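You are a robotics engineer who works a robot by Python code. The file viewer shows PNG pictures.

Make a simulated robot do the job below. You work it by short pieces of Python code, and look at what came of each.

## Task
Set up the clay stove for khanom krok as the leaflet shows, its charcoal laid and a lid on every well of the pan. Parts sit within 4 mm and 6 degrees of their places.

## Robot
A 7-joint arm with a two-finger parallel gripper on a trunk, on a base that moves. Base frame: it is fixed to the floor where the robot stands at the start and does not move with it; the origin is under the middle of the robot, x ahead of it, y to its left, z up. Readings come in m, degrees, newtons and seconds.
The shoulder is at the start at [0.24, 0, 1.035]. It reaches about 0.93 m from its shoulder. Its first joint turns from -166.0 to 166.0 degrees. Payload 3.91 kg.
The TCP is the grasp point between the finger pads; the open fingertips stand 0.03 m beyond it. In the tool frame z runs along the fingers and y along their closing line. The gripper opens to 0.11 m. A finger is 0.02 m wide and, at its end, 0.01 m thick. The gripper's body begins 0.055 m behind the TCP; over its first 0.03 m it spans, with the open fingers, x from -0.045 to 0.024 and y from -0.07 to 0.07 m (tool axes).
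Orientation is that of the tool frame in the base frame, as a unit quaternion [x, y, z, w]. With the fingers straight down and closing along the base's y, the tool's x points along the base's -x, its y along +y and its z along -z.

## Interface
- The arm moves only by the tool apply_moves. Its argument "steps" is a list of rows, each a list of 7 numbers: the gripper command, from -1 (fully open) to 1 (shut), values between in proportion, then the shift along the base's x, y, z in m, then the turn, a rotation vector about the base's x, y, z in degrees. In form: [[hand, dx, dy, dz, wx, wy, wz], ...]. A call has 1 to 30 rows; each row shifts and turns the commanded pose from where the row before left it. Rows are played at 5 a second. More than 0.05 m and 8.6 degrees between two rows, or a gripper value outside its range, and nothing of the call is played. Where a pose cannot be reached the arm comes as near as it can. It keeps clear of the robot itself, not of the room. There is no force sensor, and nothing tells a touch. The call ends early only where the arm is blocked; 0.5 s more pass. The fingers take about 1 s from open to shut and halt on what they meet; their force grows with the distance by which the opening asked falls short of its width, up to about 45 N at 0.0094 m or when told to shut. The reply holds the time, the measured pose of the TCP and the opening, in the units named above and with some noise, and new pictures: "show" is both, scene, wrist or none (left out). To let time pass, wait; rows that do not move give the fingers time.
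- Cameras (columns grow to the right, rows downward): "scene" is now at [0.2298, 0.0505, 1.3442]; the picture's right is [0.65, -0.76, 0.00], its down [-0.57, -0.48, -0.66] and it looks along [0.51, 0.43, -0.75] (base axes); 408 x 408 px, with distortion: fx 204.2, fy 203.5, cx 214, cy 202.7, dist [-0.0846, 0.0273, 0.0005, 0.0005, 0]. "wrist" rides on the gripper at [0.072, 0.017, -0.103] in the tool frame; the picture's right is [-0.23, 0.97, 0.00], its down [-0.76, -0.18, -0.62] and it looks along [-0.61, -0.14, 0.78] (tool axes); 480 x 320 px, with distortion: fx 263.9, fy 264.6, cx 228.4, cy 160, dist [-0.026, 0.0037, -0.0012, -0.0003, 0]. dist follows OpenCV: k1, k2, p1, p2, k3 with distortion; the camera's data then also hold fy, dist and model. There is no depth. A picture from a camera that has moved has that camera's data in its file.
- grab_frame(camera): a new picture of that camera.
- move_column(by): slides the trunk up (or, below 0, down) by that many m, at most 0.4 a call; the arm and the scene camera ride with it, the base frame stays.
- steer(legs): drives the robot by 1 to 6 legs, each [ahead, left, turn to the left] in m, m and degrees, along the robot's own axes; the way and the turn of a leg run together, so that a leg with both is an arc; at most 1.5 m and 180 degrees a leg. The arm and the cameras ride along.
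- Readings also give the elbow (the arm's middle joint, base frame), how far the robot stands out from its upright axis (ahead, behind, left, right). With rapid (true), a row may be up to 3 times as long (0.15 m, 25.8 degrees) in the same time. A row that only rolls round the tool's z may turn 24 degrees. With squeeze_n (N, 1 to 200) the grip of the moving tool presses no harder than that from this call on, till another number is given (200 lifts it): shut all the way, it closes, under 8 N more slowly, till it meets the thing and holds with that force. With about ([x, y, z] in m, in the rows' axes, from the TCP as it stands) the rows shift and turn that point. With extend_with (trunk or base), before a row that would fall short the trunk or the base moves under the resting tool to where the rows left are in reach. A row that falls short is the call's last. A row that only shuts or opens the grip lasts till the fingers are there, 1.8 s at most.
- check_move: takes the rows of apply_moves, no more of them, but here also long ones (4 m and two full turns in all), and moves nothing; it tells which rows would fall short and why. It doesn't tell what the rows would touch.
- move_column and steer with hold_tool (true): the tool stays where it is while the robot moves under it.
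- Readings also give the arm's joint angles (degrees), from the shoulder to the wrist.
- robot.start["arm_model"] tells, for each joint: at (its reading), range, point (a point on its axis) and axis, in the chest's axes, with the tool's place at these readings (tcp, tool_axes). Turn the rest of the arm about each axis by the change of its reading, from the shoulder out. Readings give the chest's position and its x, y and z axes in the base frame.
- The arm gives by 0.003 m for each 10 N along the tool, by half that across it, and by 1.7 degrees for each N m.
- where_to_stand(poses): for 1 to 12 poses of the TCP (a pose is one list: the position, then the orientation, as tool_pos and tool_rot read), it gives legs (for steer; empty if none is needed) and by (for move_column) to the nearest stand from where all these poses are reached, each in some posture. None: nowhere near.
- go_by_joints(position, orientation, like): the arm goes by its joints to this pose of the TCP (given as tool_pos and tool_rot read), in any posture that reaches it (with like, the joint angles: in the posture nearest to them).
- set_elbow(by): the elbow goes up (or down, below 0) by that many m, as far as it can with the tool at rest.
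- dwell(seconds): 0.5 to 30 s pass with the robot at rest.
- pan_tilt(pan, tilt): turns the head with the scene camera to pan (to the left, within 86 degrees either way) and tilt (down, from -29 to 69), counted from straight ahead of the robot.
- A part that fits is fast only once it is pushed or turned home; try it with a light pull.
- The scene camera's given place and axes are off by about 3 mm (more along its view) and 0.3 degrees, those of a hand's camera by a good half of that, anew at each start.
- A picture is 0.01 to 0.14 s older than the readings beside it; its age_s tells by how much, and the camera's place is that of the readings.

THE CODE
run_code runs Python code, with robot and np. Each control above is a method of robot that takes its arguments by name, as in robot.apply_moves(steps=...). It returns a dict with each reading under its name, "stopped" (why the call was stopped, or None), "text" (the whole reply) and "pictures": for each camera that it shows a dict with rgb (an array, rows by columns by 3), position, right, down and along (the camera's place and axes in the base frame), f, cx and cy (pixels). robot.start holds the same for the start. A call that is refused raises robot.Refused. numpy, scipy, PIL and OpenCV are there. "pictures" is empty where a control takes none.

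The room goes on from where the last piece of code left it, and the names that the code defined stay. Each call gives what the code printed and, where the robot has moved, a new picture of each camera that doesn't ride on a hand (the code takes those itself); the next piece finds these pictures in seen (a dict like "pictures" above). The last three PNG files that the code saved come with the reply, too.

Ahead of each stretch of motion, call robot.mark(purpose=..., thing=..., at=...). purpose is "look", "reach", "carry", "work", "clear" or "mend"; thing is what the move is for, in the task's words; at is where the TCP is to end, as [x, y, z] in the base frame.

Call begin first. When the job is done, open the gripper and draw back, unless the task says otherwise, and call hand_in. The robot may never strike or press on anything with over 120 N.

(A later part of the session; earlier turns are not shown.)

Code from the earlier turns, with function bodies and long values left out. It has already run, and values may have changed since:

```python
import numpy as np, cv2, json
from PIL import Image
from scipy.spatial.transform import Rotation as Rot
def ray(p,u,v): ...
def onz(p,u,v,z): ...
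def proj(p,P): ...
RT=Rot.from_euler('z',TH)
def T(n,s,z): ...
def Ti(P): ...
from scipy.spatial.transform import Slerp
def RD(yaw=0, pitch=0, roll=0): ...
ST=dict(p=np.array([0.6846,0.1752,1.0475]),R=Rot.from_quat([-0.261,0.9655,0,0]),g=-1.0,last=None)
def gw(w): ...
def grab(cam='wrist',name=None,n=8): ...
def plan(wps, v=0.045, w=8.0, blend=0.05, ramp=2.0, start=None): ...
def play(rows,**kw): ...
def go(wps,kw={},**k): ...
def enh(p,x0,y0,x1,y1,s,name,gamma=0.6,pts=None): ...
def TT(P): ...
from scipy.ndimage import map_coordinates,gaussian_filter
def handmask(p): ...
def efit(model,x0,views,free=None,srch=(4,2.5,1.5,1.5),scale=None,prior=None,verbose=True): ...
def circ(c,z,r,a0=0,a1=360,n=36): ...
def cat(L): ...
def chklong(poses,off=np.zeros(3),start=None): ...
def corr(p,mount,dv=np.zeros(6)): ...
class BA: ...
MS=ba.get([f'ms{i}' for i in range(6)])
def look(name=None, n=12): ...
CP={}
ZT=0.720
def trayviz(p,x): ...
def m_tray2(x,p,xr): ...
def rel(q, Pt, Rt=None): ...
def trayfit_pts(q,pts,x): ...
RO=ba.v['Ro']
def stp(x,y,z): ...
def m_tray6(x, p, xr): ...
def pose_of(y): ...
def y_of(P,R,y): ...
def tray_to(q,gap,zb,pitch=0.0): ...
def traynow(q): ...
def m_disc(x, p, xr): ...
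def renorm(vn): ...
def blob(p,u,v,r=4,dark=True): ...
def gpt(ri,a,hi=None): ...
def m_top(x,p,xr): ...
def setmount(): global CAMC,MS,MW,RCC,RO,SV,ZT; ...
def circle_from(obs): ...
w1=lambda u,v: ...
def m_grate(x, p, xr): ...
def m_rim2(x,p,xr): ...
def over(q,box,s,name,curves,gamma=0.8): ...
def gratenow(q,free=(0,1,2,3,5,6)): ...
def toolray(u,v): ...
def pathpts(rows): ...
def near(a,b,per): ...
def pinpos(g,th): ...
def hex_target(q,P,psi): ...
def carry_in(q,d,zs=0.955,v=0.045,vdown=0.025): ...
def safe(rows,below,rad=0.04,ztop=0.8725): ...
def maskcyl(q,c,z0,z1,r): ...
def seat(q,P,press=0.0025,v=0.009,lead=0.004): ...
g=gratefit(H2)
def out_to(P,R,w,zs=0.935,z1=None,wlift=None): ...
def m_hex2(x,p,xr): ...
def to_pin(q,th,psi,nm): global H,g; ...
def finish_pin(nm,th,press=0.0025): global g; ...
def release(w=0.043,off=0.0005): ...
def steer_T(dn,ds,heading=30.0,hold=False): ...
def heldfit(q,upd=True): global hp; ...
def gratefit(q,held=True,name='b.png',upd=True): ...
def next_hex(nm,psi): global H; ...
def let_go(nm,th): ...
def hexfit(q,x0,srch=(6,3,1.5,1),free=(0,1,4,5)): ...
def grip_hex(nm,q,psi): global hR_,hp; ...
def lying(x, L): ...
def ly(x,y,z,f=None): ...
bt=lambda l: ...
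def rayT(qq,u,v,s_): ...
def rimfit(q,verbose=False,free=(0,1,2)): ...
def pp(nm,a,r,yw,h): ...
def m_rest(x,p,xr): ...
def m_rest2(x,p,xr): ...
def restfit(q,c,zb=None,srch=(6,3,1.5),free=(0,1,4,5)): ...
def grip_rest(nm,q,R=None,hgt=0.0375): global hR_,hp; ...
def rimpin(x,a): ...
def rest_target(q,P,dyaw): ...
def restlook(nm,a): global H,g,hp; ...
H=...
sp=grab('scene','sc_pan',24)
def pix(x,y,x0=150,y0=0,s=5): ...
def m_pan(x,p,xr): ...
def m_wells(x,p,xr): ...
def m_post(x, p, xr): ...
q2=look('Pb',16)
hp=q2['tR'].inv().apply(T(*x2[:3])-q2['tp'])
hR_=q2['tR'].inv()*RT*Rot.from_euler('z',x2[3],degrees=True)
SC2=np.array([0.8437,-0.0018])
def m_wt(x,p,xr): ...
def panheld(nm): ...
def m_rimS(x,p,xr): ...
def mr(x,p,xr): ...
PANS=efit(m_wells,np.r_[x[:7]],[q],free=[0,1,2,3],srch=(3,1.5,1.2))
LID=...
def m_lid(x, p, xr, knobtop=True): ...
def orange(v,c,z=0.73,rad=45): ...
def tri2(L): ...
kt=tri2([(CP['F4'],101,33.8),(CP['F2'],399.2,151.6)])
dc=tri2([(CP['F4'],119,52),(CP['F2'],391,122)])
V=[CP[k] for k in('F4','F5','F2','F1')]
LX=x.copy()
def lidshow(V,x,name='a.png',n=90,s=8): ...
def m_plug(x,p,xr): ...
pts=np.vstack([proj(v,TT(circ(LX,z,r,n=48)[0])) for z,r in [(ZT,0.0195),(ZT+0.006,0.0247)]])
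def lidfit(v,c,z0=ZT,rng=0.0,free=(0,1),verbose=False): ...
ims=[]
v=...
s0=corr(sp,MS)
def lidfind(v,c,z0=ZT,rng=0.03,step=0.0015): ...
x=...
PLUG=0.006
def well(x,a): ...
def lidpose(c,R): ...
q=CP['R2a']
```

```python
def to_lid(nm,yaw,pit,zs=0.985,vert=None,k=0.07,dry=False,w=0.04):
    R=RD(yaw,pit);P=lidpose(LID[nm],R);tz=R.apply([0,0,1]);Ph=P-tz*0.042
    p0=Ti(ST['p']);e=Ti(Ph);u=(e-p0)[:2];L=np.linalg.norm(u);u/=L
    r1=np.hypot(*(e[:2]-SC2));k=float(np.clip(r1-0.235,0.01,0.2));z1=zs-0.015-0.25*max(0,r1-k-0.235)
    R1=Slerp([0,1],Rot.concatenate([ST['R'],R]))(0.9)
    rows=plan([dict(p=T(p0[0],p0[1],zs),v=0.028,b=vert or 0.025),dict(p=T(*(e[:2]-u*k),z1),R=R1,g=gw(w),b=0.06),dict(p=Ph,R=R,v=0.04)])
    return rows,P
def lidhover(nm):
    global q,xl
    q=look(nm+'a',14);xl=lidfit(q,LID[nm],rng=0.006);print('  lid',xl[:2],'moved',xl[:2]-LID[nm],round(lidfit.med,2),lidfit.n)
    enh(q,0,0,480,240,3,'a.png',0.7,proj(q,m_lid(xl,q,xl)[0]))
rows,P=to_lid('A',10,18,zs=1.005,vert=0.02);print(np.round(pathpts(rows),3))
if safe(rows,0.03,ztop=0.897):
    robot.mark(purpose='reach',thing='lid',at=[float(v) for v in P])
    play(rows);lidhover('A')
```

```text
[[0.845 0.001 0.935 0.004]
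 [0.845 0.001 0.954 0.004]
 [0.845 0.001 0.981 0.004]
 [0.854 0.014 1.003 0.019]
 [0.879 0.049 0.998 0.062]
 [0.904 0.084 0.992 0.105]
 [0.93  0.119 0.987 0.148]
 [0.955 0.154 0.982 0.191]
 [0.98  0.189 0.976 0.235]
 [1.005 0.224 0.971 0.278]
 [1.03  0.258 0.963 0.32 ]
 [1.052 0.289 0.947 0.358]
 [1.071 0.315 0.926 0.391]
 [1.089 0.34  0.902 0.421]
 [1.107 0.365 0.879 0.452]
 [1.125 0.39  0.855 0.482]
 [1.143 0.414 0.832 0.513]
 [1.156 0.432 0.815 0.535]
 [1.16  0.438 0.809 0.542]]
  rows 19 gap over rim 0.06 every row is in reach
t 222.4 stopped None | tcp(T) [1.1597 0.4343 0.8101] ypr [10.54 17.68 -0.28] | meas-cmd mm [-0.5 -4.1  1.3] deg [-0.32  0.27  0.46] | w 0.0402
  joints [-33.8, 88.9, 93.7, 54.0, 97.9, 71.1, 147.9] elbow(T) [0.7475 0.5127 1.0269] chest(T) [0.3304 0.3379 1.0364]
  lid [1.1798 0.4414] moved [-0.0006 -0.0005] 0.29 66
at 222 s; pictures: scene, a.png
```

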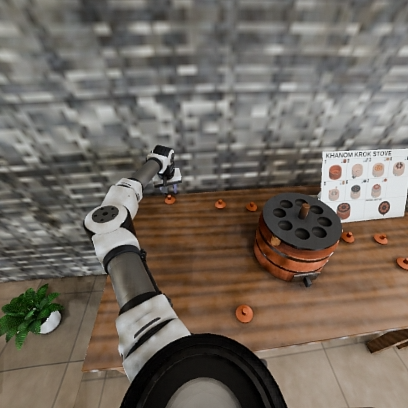

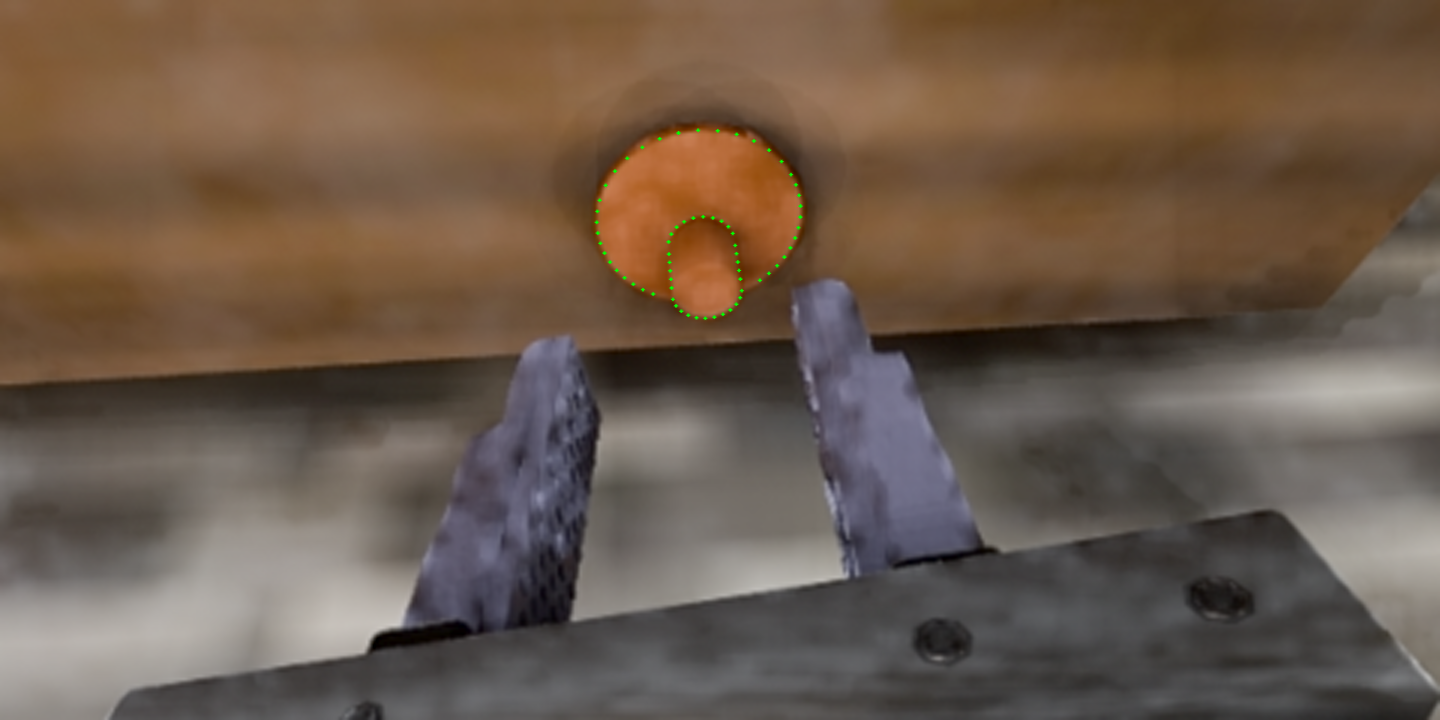

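```python
s=corr(grab('scene','sc_pan2',24),MS)
xs=efit(m_pan,PANS,[s],free=[0,1,3],srch=(2,1.2,1.2));gs=efit(m_rimS,[*SC2,0.8582],[s],free=[0,1],srch=(1.5,1.2,1))
print('free z',lidfit(q,xl[:2],free=(0,1,2))[:3])
def grip_lid(nm,yaw,pit,sq=25):
    global hp,hR_,q2
    assert lidfit.med<0.4 and lidfit.n>40
    R=RD(yaw,pit);d=rel(q,lidpose(xl,R),R);print('  step',Ti(d['p']-ST['p']))
    go([dict(**d,g=gw(0.034))],v=0.02)
    play([[1,0,0,0,0,0,0]],squeeze_n=sq)
    q2=look(nm+'b',14);t=Ti(q2['tp']+q2['tR'].apply([0,0,0.0225]));x2=lidfit(q2,t[:2])
    hp=q2['tR'].inv().apply(T(x2[0],x2[1],ZT)-q2['tp']);hR_=q2['tR'].inv()*RT
    print('  bottom in tool',hp,'shift',x2[:2]-xl[:2],round(lidfit.med,2),lidfit.n,'w',ST['last']['grip_width'])
    enh(q2,150,40,310,200,6,'a.png',0.7,proj(q2,m_lid(x2,q2,x2)[0]))
    assert 0.011<ST['last']['grip_width']<0.018 and lidfit.med<0.5
grip_lid('A',10,18)
```

```text
fit [ 0.8431 -0.0031  0.8973 21.0337  0.1226  0.0701  0.0213] n 253 med 0.124
fit [ 0.8387 -0.001   0.8582] n 59 med 0.284
free z [1.179  0.4414 0.7209]
  step [ 0.0127  0.0056 -0.0416]
5 rows
t 223.6 stopped None | tcp(T) [1.1709 0.4432 0.7682] ypr [10.1  18.08 -0.48] | meas-cmd mm [-2.1 -0.7  0.9] deg [-0.62  0.1   0.41] | w 0.0345
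  joints [-31.3, 85.4, 94.6, 47.4, 98.4, 67.1, 152.0] elbow(T) [0.7518 0.4993 1.0056] chest(T) [0.3303 0.3379 1.0364]
t 225.0 stopped None | tcp(T) [1.1709 0.4431 0.7681] ypr [10.1  18.08 -0.48] | meas-cmd mm [-2.  -0.9  0.8] deg [-0.62  0.1   0.41] | w 0.0147
  joints [-31.3, 85.4, 94.6, 47.4, 98.4, 67.1, 152.0] elbow(T) [0.7518 0.4993 1.0056] chest(T) [0.3303 0.3379 1.0364]
  bottom in tool [ 0.0071 -0.0001  0.0498] shift [-0.0005  0.0031] 0.22 41 w 0.0147
at 225 s; pictures: scene, a.png
```

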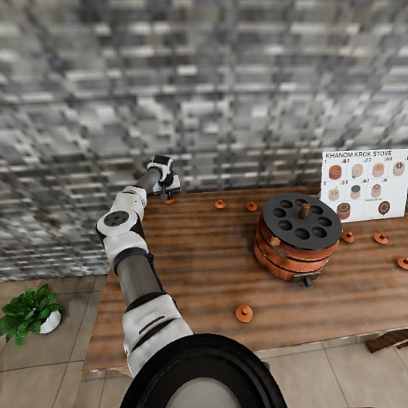

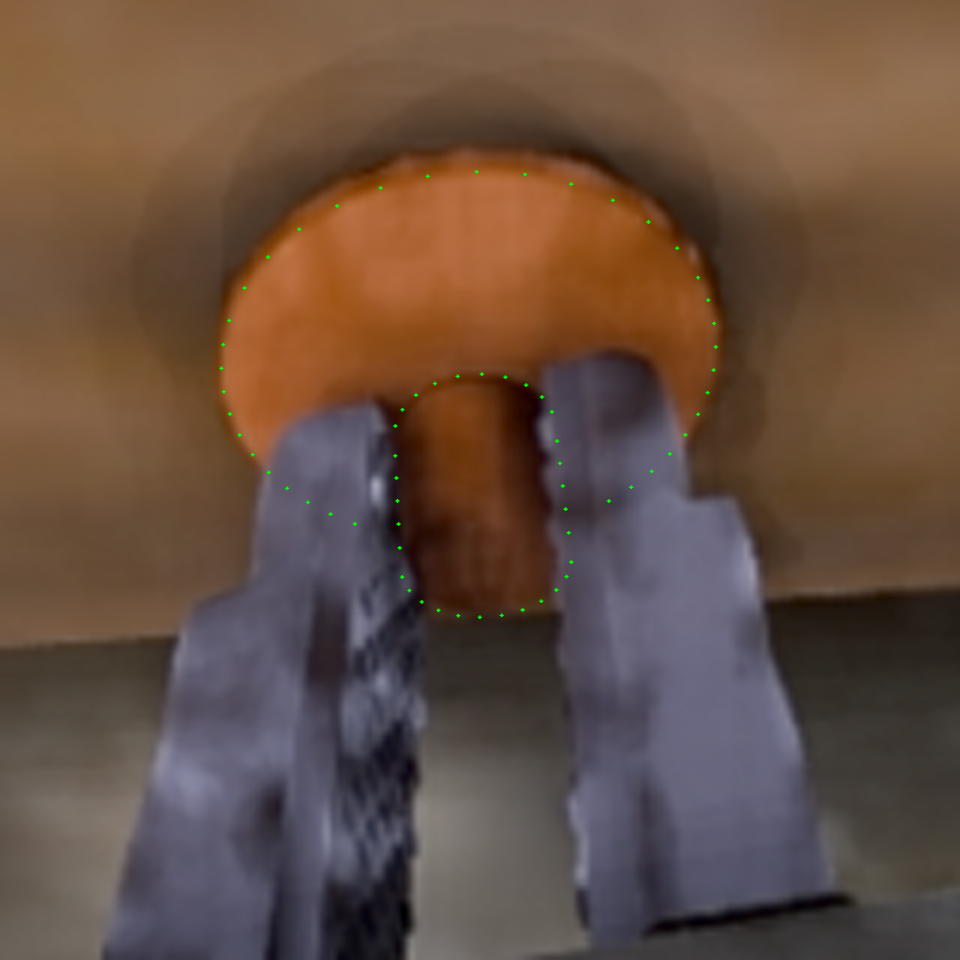

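```python
def m_rimO(x,p,xr): return cat([circ(x,x[2],RO,105,215,50)])
print(efit(m_rimO,[0.8433,-0.0032,0.8582],[s],free=[0,1],srch=(1,1)))
ref=corr(sp,MS);da=np.hstack([enh(v,245,185,345,295,7,None,0.7,proj(v,TT(circ([0.8433,-0.0032],0.8582,RO,n=60)[0]))) for v in(ref,s)]);Image.fromarray(da).save('c.png')
PLACED=[]
def lid_carry(a,dyaw,zs=0.99,hov=0.011):
    W=well(PANS,a);d=rest_target(q2,W+[0,0,hov],dyaw)
    p0=Ti(ST['p']);e=Ti(d['p']);u=(e-p0)[:2];L=np.linalg.norm(u);u/=L
    r0=np.hypot(*(p0[:2]-SC2));k=float(np.clip(r0-0.235,0,0.25))
    R1=Slerp([0,1],Rot.concatenate([ST['R'],d['R']]))(0.15+k)
    wps=[dict(p=T(p0[0],p0[1],p0[2]+0.05),v=0.028,b=0.03)] if k>0.02 else []
    wps+=[dict(p=T(*(p0[:2]+u*k),zs),R=R1,v=0.045 if k>0.02 else 0.035,b=0.05),dict(p=T(e[0],e[1],zs),R=d['R'],b=0.025),dict(p=d['p'],v=0.02)]
    return plan(wps),d
def m_panfree(x,p,xr):
    L=[circ(x,x[2],x[4],n=140)]
    for k in range(8):
        a=x[3]+45*k
        if any(abs((xr[3]+45*k-b+180)%360-180)<15 for b in PLACED): continue
        t=np.radians(a);L.append(circ([x[0]+x[5]*np.cos(t),x[1]+x[5]*np.sin(t)],x[2],x[6],n=28))
    return cat(L)
def masklid(v,c):
    maskcyl(v,c,c[2]+0.002,c[2]+0.011,0.0258);maskcyl(v,c,c[2]+0.012,c[2]+0.034,0.009)
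def lidlook(nm,a):
    global hp,H,g
    H=look(nm,14);b=Ti(H['tp']+H['tR'].apply(hp))
    x=lidfit(H,b[:2],z0=b[2]);print('  held rigid',b,'fit',x[:3],round(lidfit.med,2),lidfit.n,'w',ST['last']['grip_width'])
    if lidfit.med<0.4 and np.abs(x[:3]-b).max()<0.004: b=x[:3].copy();hp=H['tR'].inv().apply(T(*b)-H['tp'])
    masklid(H,b);maskcyl(H,PANS,PANS[2],PANS[2]+0.051,0.0135)
    for k in PLACED: masklid(H,well(PANS,k)-[0,0,PLUG])
    g=efit(m_panfree,PANS,[H],free=[0,1],srch=(5,3,1.5),verbose=False);g=efit(m_panfree,g,[H],free=[0,1,2] if len(efit.fun)>60 else [0,1],srch=(1.3,1.2),verbose=False)
    ok=efit.obs[0][2];print('  pan',g[:4],round(np.median(abs(efit.fun)),2),len(efit.fun))
    P=well(g,a)-[0,0,PLUG];print('  seat-bottom',P-b)
    enh(H,0,0,480,240,3,'b.png',0.7,np.r_[proj(H,m_panfree(g,H,g)[0])[ok],proj(H,m_lid(x,H,x)[0])]);return P
rows,d=lid_carry(111,0);print(np.round(pathpts(rows),3))
if safe(rows,0.05,ztop=0.897) or 'every' in robot.check_move(steps=rows)['text']:
    robot.mark(purpose='carry',thing='lid',at=[float(v) for v in d['p']-[0,0,0.017]])
    play(rows);P=lidlook('Ac',111)
```

```text
fit [ 0.843  -0.0027  0.8582] n 29 med 0.248
[ 0.843  -0.0027  0.8582]
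[[1.173 0.444 0.774 0.554]
 [1.173 0.444 0.795 0.554]
 [1.164 0.435 0.824 0.542]
 [1.14  0.409 0.851 0.506]
 [1.114 0.382 0.876 0.47 ]
 [1.089 0.355 0.902 0.433]
 [1.063 0.329 0.927 0.397]
 [1.038 0.302 0.953 0.361]
 [1.011 0.274 0.976 0.323]
 [0.982 0.243 0.989 0.281]
 [0.951 0.21  0.99  0.238]
 [0.92  0.178 0.99  0.196]
 [0.889 0.145 0.99  0.155]
 [0.858 0.113 0.99  0.117]
 [0.827 0.08  0.99  0.085]
 [0.811 0.064 0.976 0.075]
 [0.811 0.064 0.961 0.075]
 [0.811 0.064 0.956 0.075]]
  rows 18 gap over rim 0.043 every row is in reach
t 228.9 stopped None | tcp(T) [0.8078 0.0587 0.958 ] ypr [10.07 18.16 -0.25] | meas-cmd mm [-3.2 -4.9  2.3] deg [-0.4   0.06  0.45] | w 0.0147
  joints [-17.9, 110.9, 84.4, 115.6, 86.1, 91.1, 72.0] elbow(T) [0.7621 0.4117 1.1643] chest(T) [0.3308 0.3372 1.0347]
  held rigid [0.8171 0.0602 0.9083] fit [0.817  0.0603 0.9083] 0.38 41 w 0.0147
  pan [ 0.843  -0.0031  0.8977 20.9875] 0.24 163
  seat-bottom [ 0.001   0.002  -0.0166]
at 229 s; pictures: scene, c.png, b.png
```

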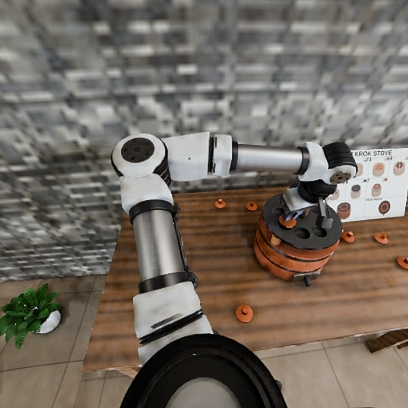

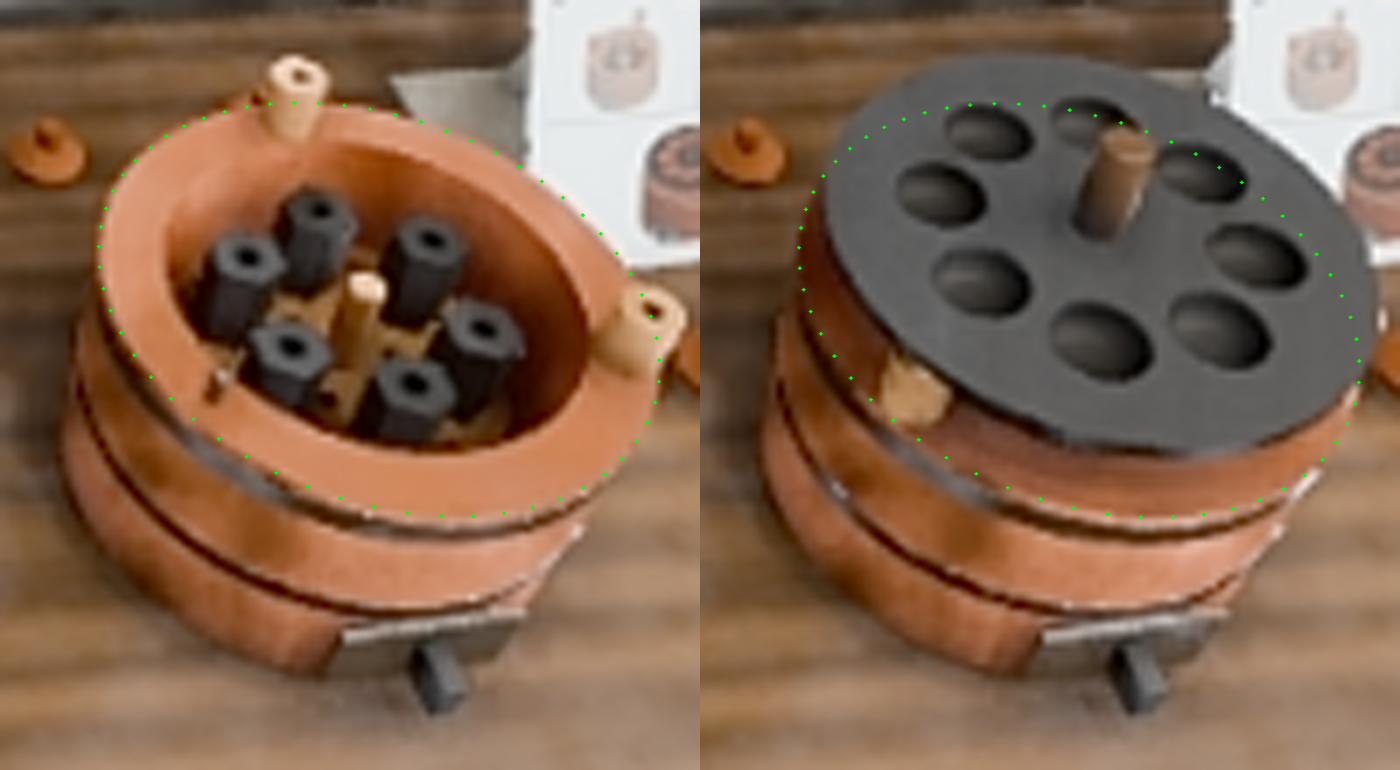

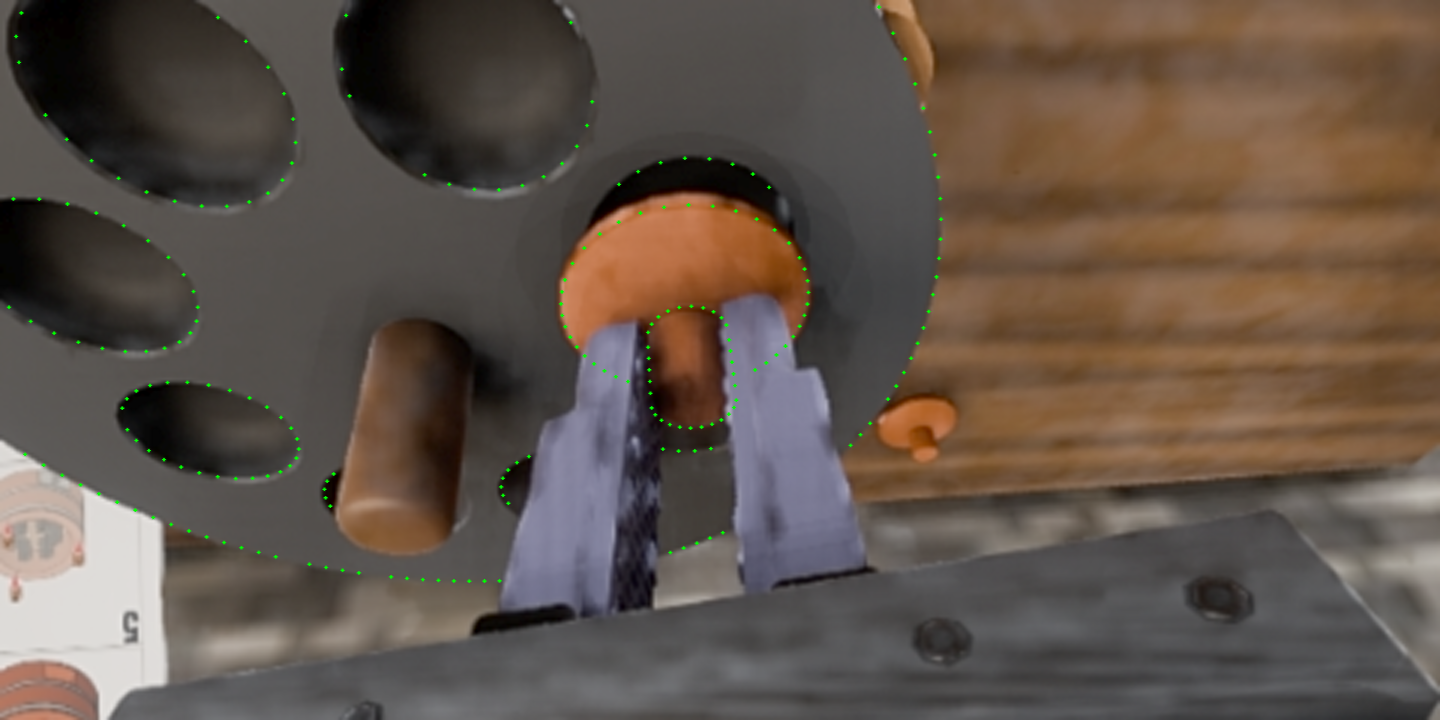

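```python
seat(H,P,press=0.0015,v=0.006)
P=lidlook('Ad',111)
```

```text
offset [ 0.001   0.002  -0.0166]
5 rows
t 230.2 stopped None | tcp(T) [0.81   0.0624 0.9434] ypr [10.09 18.22 -0.41] | meas-cmd mm [-1.9 -3.2  5.8] deg [-0.53 -0.03  0.42] | w 0.0147
  joints [-18.1, 109.9, 86.1, 116.5, 87.9, 89.9, 71.4] elbow(T) [0.761  0.4113 1.1608] chest(T) [0.3304 0.3373 1.0349]
  held rigid [0.8191 0.063  0.8939] fit [0.8191 0.0629 0.8939] 0.33 41 w 0.0147
  pan [ 0.8434 -0.0028  0.8987 20.9875] 0.26 141
  seat-bottom [-0.0007 -0.0003 -0.0012]
at 230 s; pictures: scene, b.png
```

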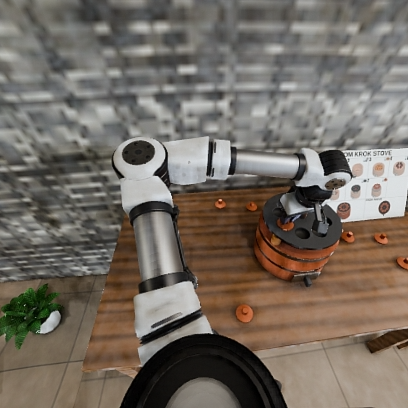

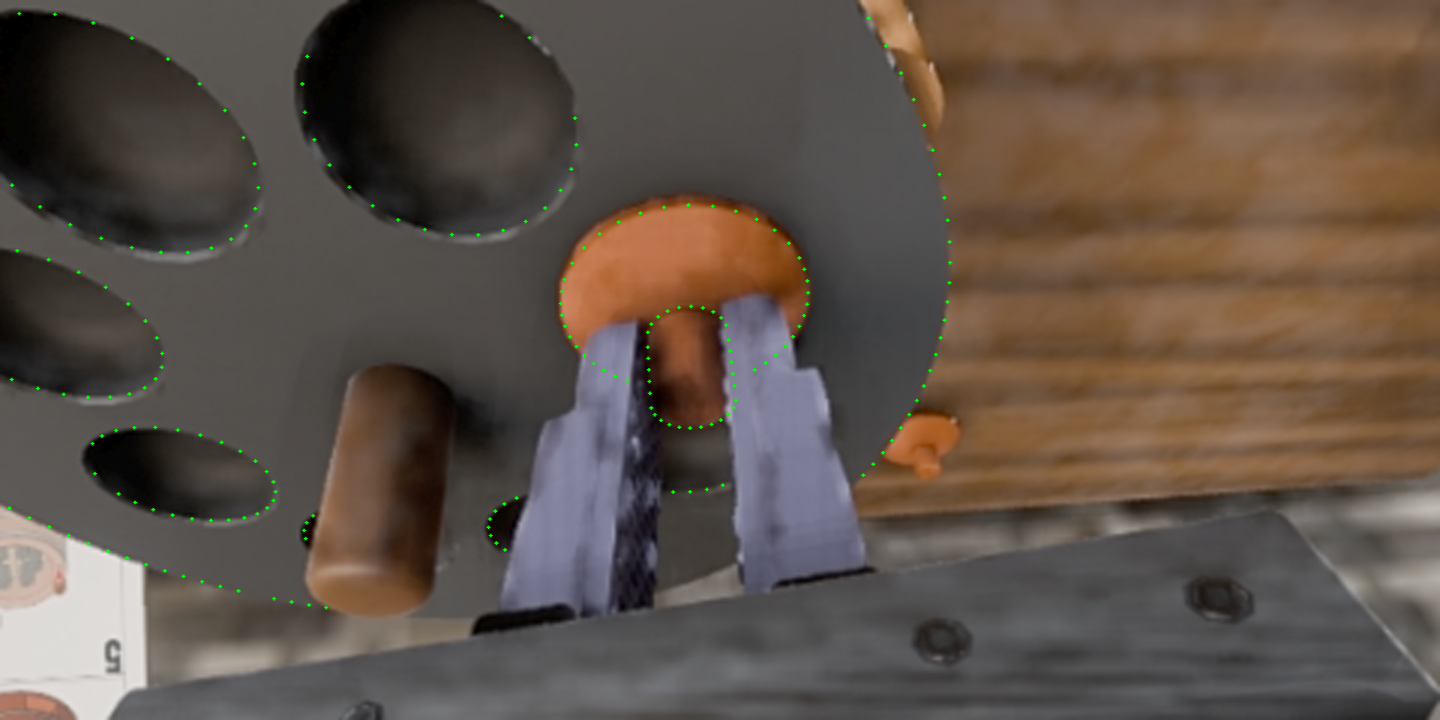

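```python
def lidrel(nm,a,w=0.034,off=0.002):
    global PANS
    robot.mark(purpose='clear',thing='lid',at=[float(v) for v in ST['p']+np.array([0,0,0.05])])
    release(w,off=off)
    v=look(nm+'e',14);Wc=well(g,a)-[0,0,PLUG]
    x=lidfit(v,Wc[:2],z0=Wc[2],free=(0,1,2));m1=lidfit.med
    PLACED.append(a);maskcyl(v,PANS,PANS[2],PANS[2]+0.051,0.0135)
    for k in PLACED: masklid(v,well(g,k)-[0,0,PLUG])
    g2=efit(m_panfree,g,[v],free=[0,1],srch=(3,1.5),verbose=False);g2=efit(m_panfree,g2,[v],free=[0,1,2] if len(efit.fun)>60 else [0,1],srch=(1.3,1.2),verbose=False)
    print('  free lid - seat',x[:3]-(well(g2,a)-[0,0,PLUG]),round(m1,2),'pan',g2[:3],len(efit.fun))
    enh(v,0,0,480,240,3,'c.png',0.7,proj(v,m_lid(x,v,x)[0]))
lidrel('A',111)
```

```text
t 231.5 stopped None | tcp(T) [0.8101 0.0626 0.9435] ypr [ 9.94 18.2  -0.12] | meas-cmd mm [-1.8 -3.   2.6] deg [-0.27  0.03  0.36] | w 0.0336
  joints [-18.0, 110.0, 86.1, 116.4, 87.6, 90.1, 71.6] elbow(T) [0.7608 0.4123 1.1609] chest(T) [0.3308 0.3372 1.0347]
  free lid - seat [0.001  0.0008 0.001 ] 0.31 pan [ 0.8428 -0.0025  0.8978] 146
at 232 s; pictures: scene, c.png
```

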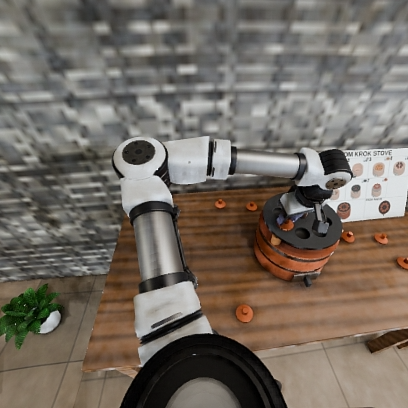

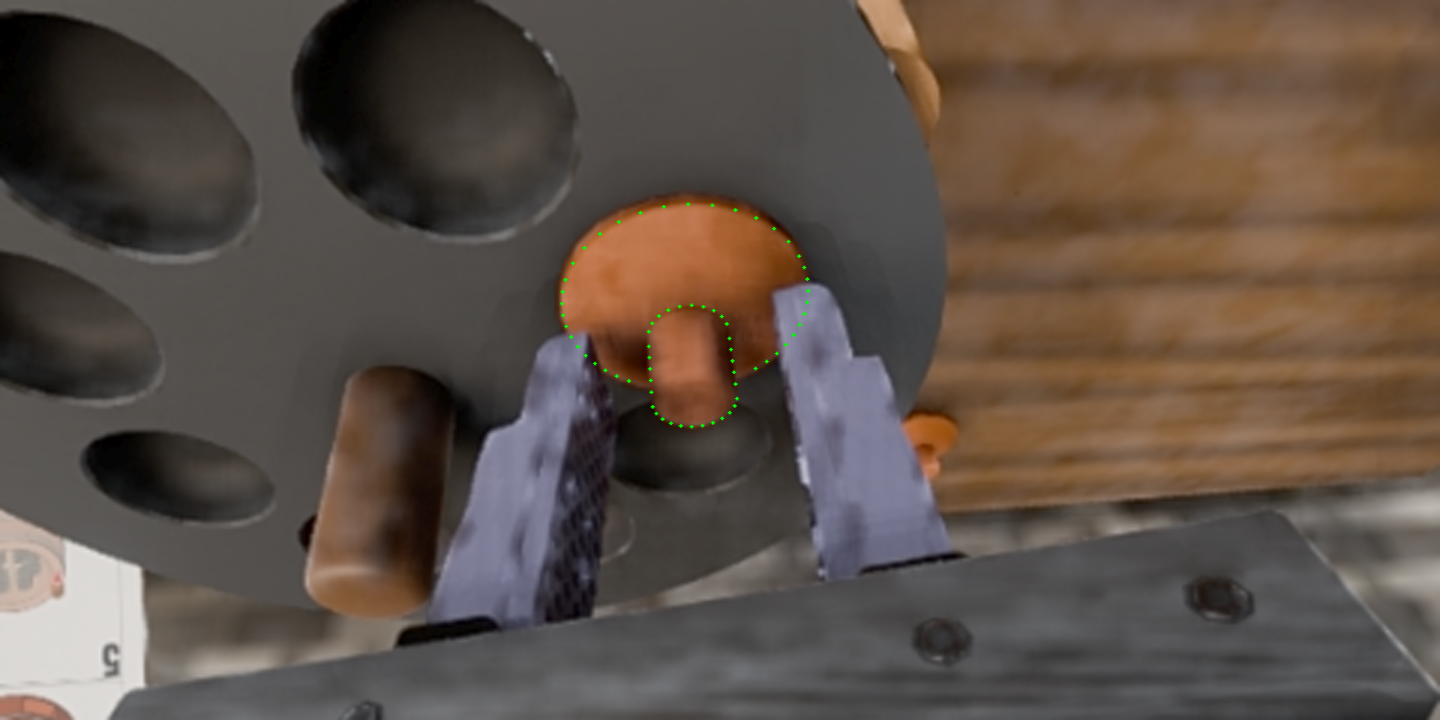

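```python
PLUG=0.0052
rows,P=to_lid('B',10,8,zs=0.99);print(np.round(pathpts(rows),3))
if safe(rows,0.03,ztop=0.897):
    robot.mark(purpose='reach',thing='lid',at=[float(v) for v in P])
    play(rows);lidhover('B')
```

```text
[[0.812 0.066 0.947 0.076]
 [0.812 0.066 0.966 0.076]
 [0.826 0.073 0.988 0.078]
 [0.864 0.091 0.986 0.096]
 [0.902 0.11  0.983 0.126]
 [0.94  0.128 0.981 0.162]
 [0.978 0.146 0.976 0.2  ]
 [1.012 0.163 0.961 0.236]
 [1.037 0.175 0.935 0.262]
 [1.056 0.184 0.904 0.282]
 [1.074 0.193 0.872 0.301]
 [1.092 0.202 0.84  0.321]
 [1.105 0.208 0.818 0.335]
 [1.109 0.21  0.811 0.339]]
  rows 14 gap over rim 0.054 every row is in reach
t 234.9 stopped None | tcp(T) [1.1075 0.2062 0.8113] ypr [10.23  7.97 -0.23] | meas-cmd mm [-1.3 -4.   0.7] deg [-0.23 -0.01  0.2 ] | w 0.0396
  joints [-16.6, 91.3, 95.9, 57.9, 91.8, 80.6, 128.3] elbow(T) [0.7863 0.411  1.0395] chest(T) [0.3308 0.3372 1.0347]
  lid [1.117 0.211] moved [-0.0008 -0.0007] 0.31 66
at 235 s; pictures: scene, a.png
```

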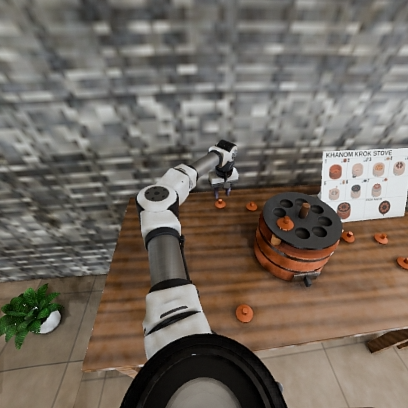

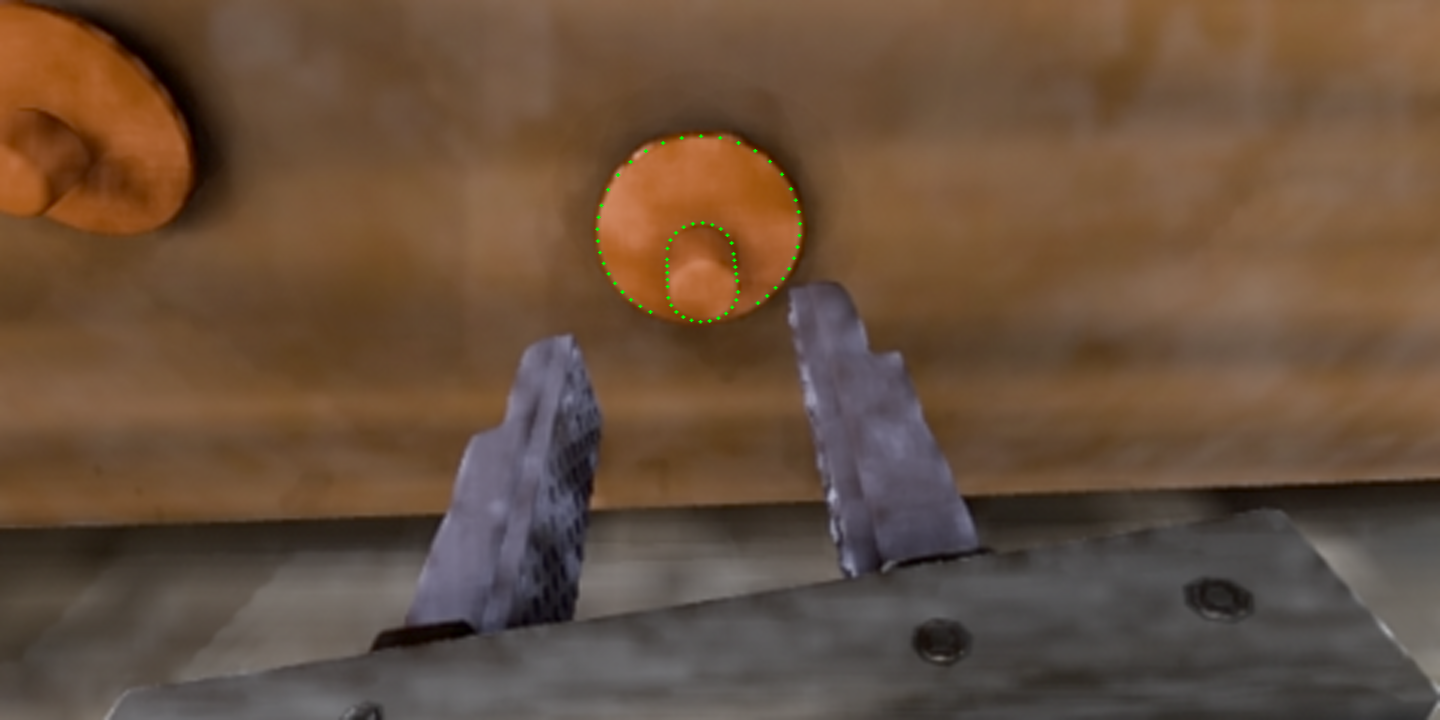

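```python
def box(x0,x1,y0,y1,z0,z1,n=4): return np.array([[x,y,z] for x in np.linspace(x0,x1,n) for y in np.linspace(y0,y1,n+1) for z in np.linspace(z0,z1,3)])
HB=np.vstack([box(-0.045,0.024,-0.07,0.07,-0.085,-0.055),box(-0.06,0.05,-0.07,0.07,-0.25,-0.09),box(0.03,0.107,-0.025,0.055,-0.16,-0.08)])
FB=box(-0.01,0.01,-0.034,0.034,-0.055,0.03)
def clearance(rows,held=False):
    p=ST['p'].copy();R=ST['R'];res={'stove':9,'post':9,'leaflet':9,'wall':9}
    for r in rows:
        for f in(0.5,0.5):
            p=p+np.array(r[1:4])*f;R=Rot.from_rotvec(np.radians(r[4:7])*f)*R
            X=RT.inv().apply(p+R.apply(HB));F=RT.inv().apply(p+R.apply(FB));A=np.vstack([X,F])
            def cyl(Y,rad,top):
                a=np.hypot(Y[:,0]-SC2[0],Y[:,1]-SC2[1])-rad;b=Y[:,2]-top;return np.where((a>0)&(b>0),np.hypot(a,b),np.maximum(a,b)).min()
            res['stove']=min(res['stove'],cyl(X,0.133,0.898),cyl(X,0.08,0.927));res['post']=min(res['post'],cyl(A,0.012,0.948))
            # leaflet with its stand: wedge behind the leaning face, s from -0.17 to -0.62
            nrm=np.array([-0.27,0.14]);nrm/=np.linalg.norm(nrm)
            a=np.maximum((A[:,0]-0.94)*nrm[0]+(A[:,2]-0.72)*nrm[1],A[:,2]-1.0);b=A[:,1]+0.165
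            res['leaflet']=min(res['leaflet'],np.where((a>0)&(b>0),np.hypot(a,b),np.maximum(a,b)).min());res['wall']=min(res['wall'],1.233-A[:,0].max())
    print('  clearance',{k:round(float(v),3) for k,v in res.items()});return min(res.values())>0.012
def ok_rows(rows,below=0.05):
    P=pathpts(rows)[:-3];P=np.vstack([P,(P[1:]+P[:-1])/2]);m=(P[:,3]<RO+0.04)&(P[:,3]>0.085)
    gap=(P[m,2]-below-0.898).min() if m.any() else 1
    c=robot.check_move(steps=rows[:30]);print('  rows',len(rows),'gap',round(gap,3),c['text']);return clearance(rows) and 'every row' in c['text'] and gap>0.008
grip_lid('B',10,8)
rows,d=lid_carry(66,15)
if ok_rows(rows):
    robot.mark(purpose='carry',thing='lid',at=[float(v) for v in d['p']-[0,0,0.016]])
    play(rows);P=lidlook('Bc',66)
```

```text
step [ 0.0059  0.0035 -0.0429]
5 rows
t 236.3 stopped None | tcp(T) [1.1141 0.2125 0.7694] ypr [ 9.86  7.87 -0.17] | meas-cmd mm [-0.6 -1.1  1.7] deg [-0.39  0.15  0.12] | w 0.0344
  joints [-15.8, 87.9, 97.6, 55.3, 93.3, 77.3, 130.2] elbow(T) [0.7881 0.406  1.0176] chest(T) [0.3308 0.3372 1.0347]
t 237.7 stopped None | tcp(T) [1.1142 0.2124 0.7694] ypr [10.22  7.87 -0.19] | meas-cmd mm [-0.6 -1.3  1.7] deg [-0.41  0.14  0.48] | w 0.0146
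  joints [-15.7, 88.0, 97.6, 55.3, 93.3, 77.3, 129.8] elbow(T) [0.7881 0.406  1.0176] chest(T) [0.3308 0.3372 1.0347]
  bottom in tool [ 0.0024 -0.0001  0.0503] shift [0.0008 0.0017] 0.32 40 w 0.0146
  rows 14 gap 0.042 every row is in reach
  clearance {'stove': 0.076, 'post': 0.034, 'leaflet': 0.23, 'wall': 0.06}
t 241.0 stopped None | tcp(T) [0.8659 0.0595 0.959 ] ypr [25.18  8.16  0.01] | meas-cmd mm [-2.3 -3.   2.8] deg [-0.13 -0.15  0.47] | w 0.0002
  joints [-16.2, 107.5, 86.0, 99.9, 79.8, 93.3, 71.1] elbow(T) [0.7724 0.4042 1.1441] chest(T) [0.3303 0.3371 1.0354]
  held rigid [0.8708 0.0617 0.9091] fit [0.8684 0.061  0.9091] 0.21 14 w 0.0002
  pan [ 0.8426 -0.0027  0.898  20.9875] 0.22 105
  seat-bottom [ 0.0027  0.0003 -0.0163]
at 241 s; pictures: scene, a.png, b.png
```

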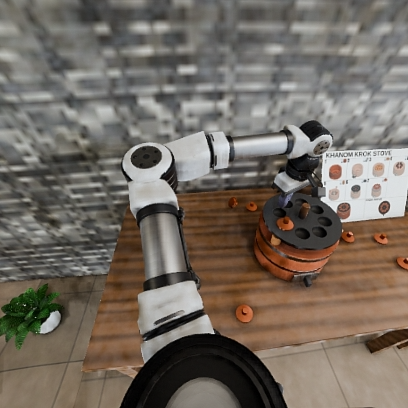

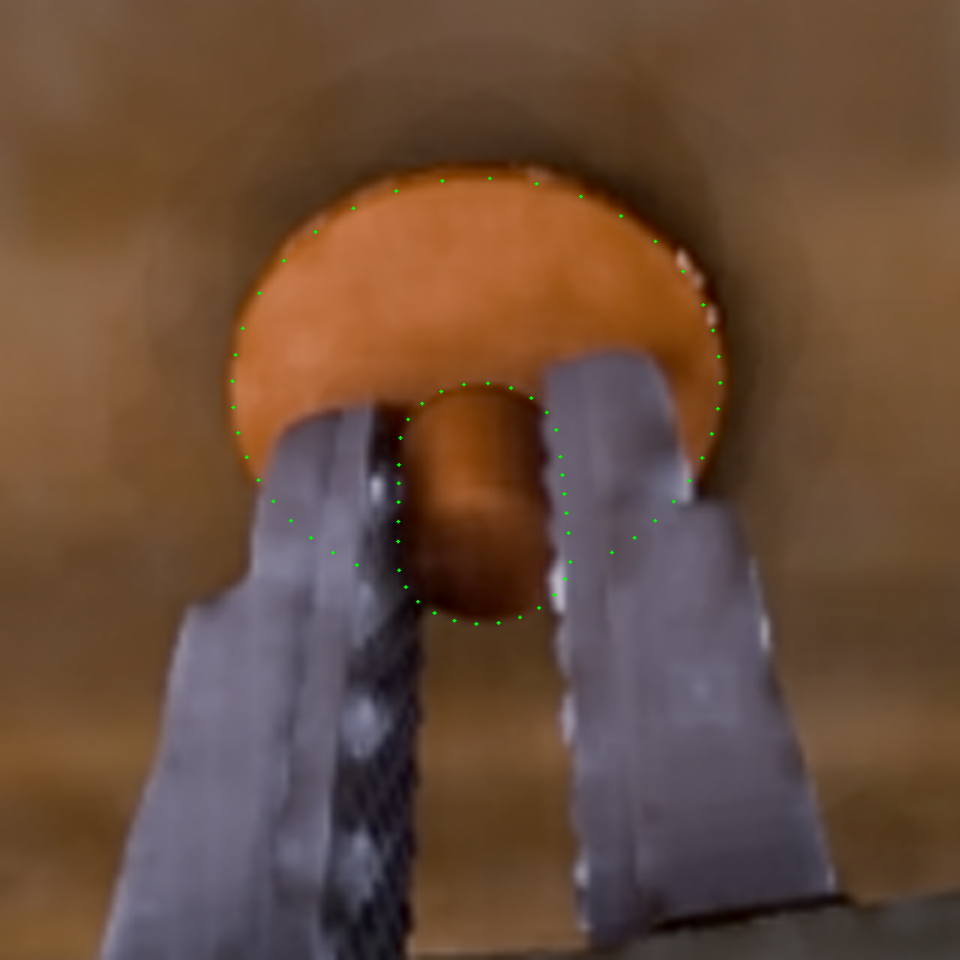

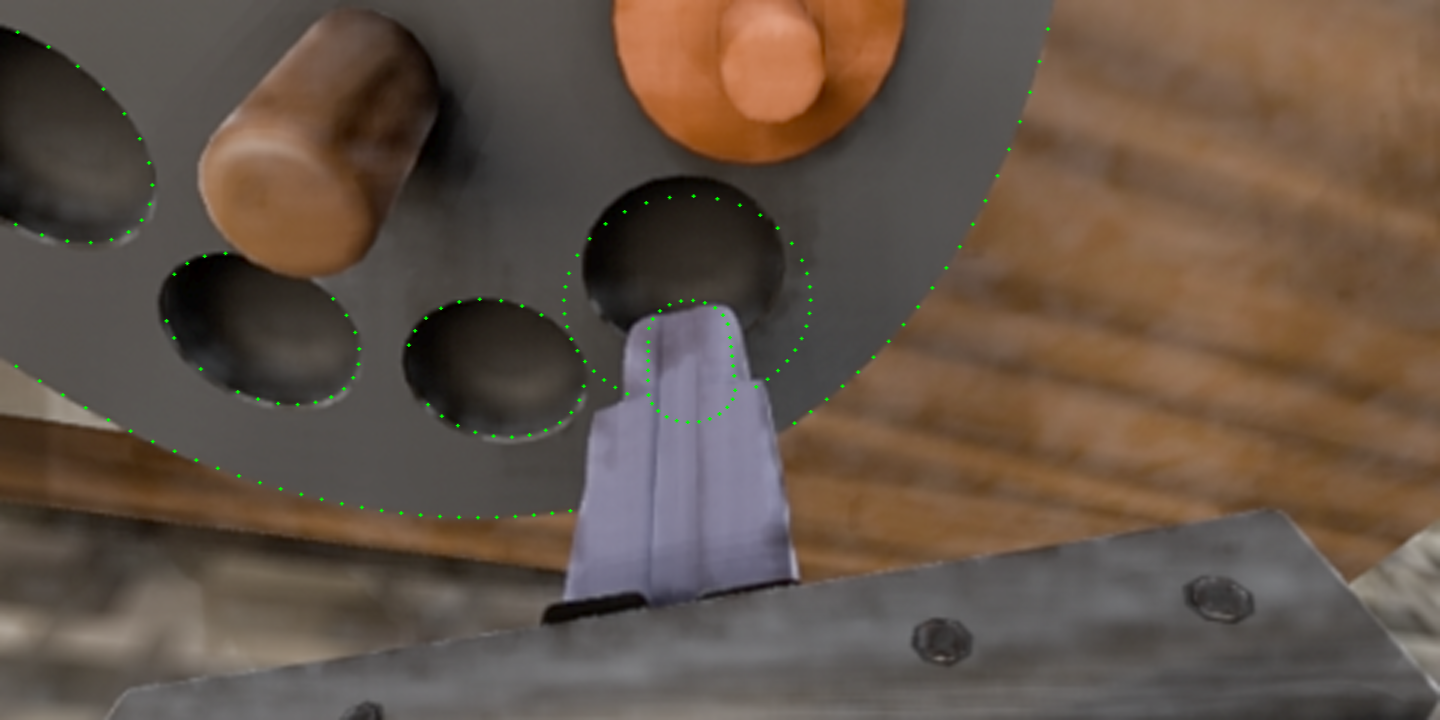

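```python
s=corr(grab('scene','sc_drop',32),MS)
enh(s,205,185,275,225,18,'a.png',0.8,proj(s,[T(*LID['B'],ZT),T(*LID['C'],ZT)]))
enh(H,0,0,480,320,3,'b.png',0.7)
print(np.round(pathpts(rows),3) if False else np.round(rows,4))
```

```text
[[ 1.      0.      0.      0.0066  0.      0.      0.    ]
 [ 1.     -0.     -0.      0.0197  0.      0.      0.    ]
 [ 1.     -0.0027 -0.0049  0.0281  0.      0.      0.0979]
 [ 1.     -0.0103 -0.019   0.0377 -0.      0.      0.859 ]
 [ 1.     -0.0113 -0.0208  0.0366 -0.     -0.      0.8324]
 [ 1.     -0.0113 -0.0208  0.0366 -0.      0.      0.8324]
 [ 1.     -0.0125 -0.0229  0.0347  0.     -0.      0.8597]
 [ 1.     -0.0182 -0.0335  0.0199 -0.      0.      2.0654]
 [ 1.     -0.0207 -0.0381  0.0024  0.     -0.      2.7828]
 [ 1.     -0.0208 -0.0383  0.      0.     -0.      2.7125]
 [ 1.     -0.0208 -0.0383 -0.0002 -0.      0.      2.7295]
 [ 1.     -0.0095 -0.0175 -0.0148  0.      0.      1.2285]
 [ 1.     -0.     -0.0001 -0.0141  0.      0.      0.    ]
 [ 1.      0.      0.     -0.0047  0.      0.      0.    ]]
at 241 s; pictures: a.png, b.png
```

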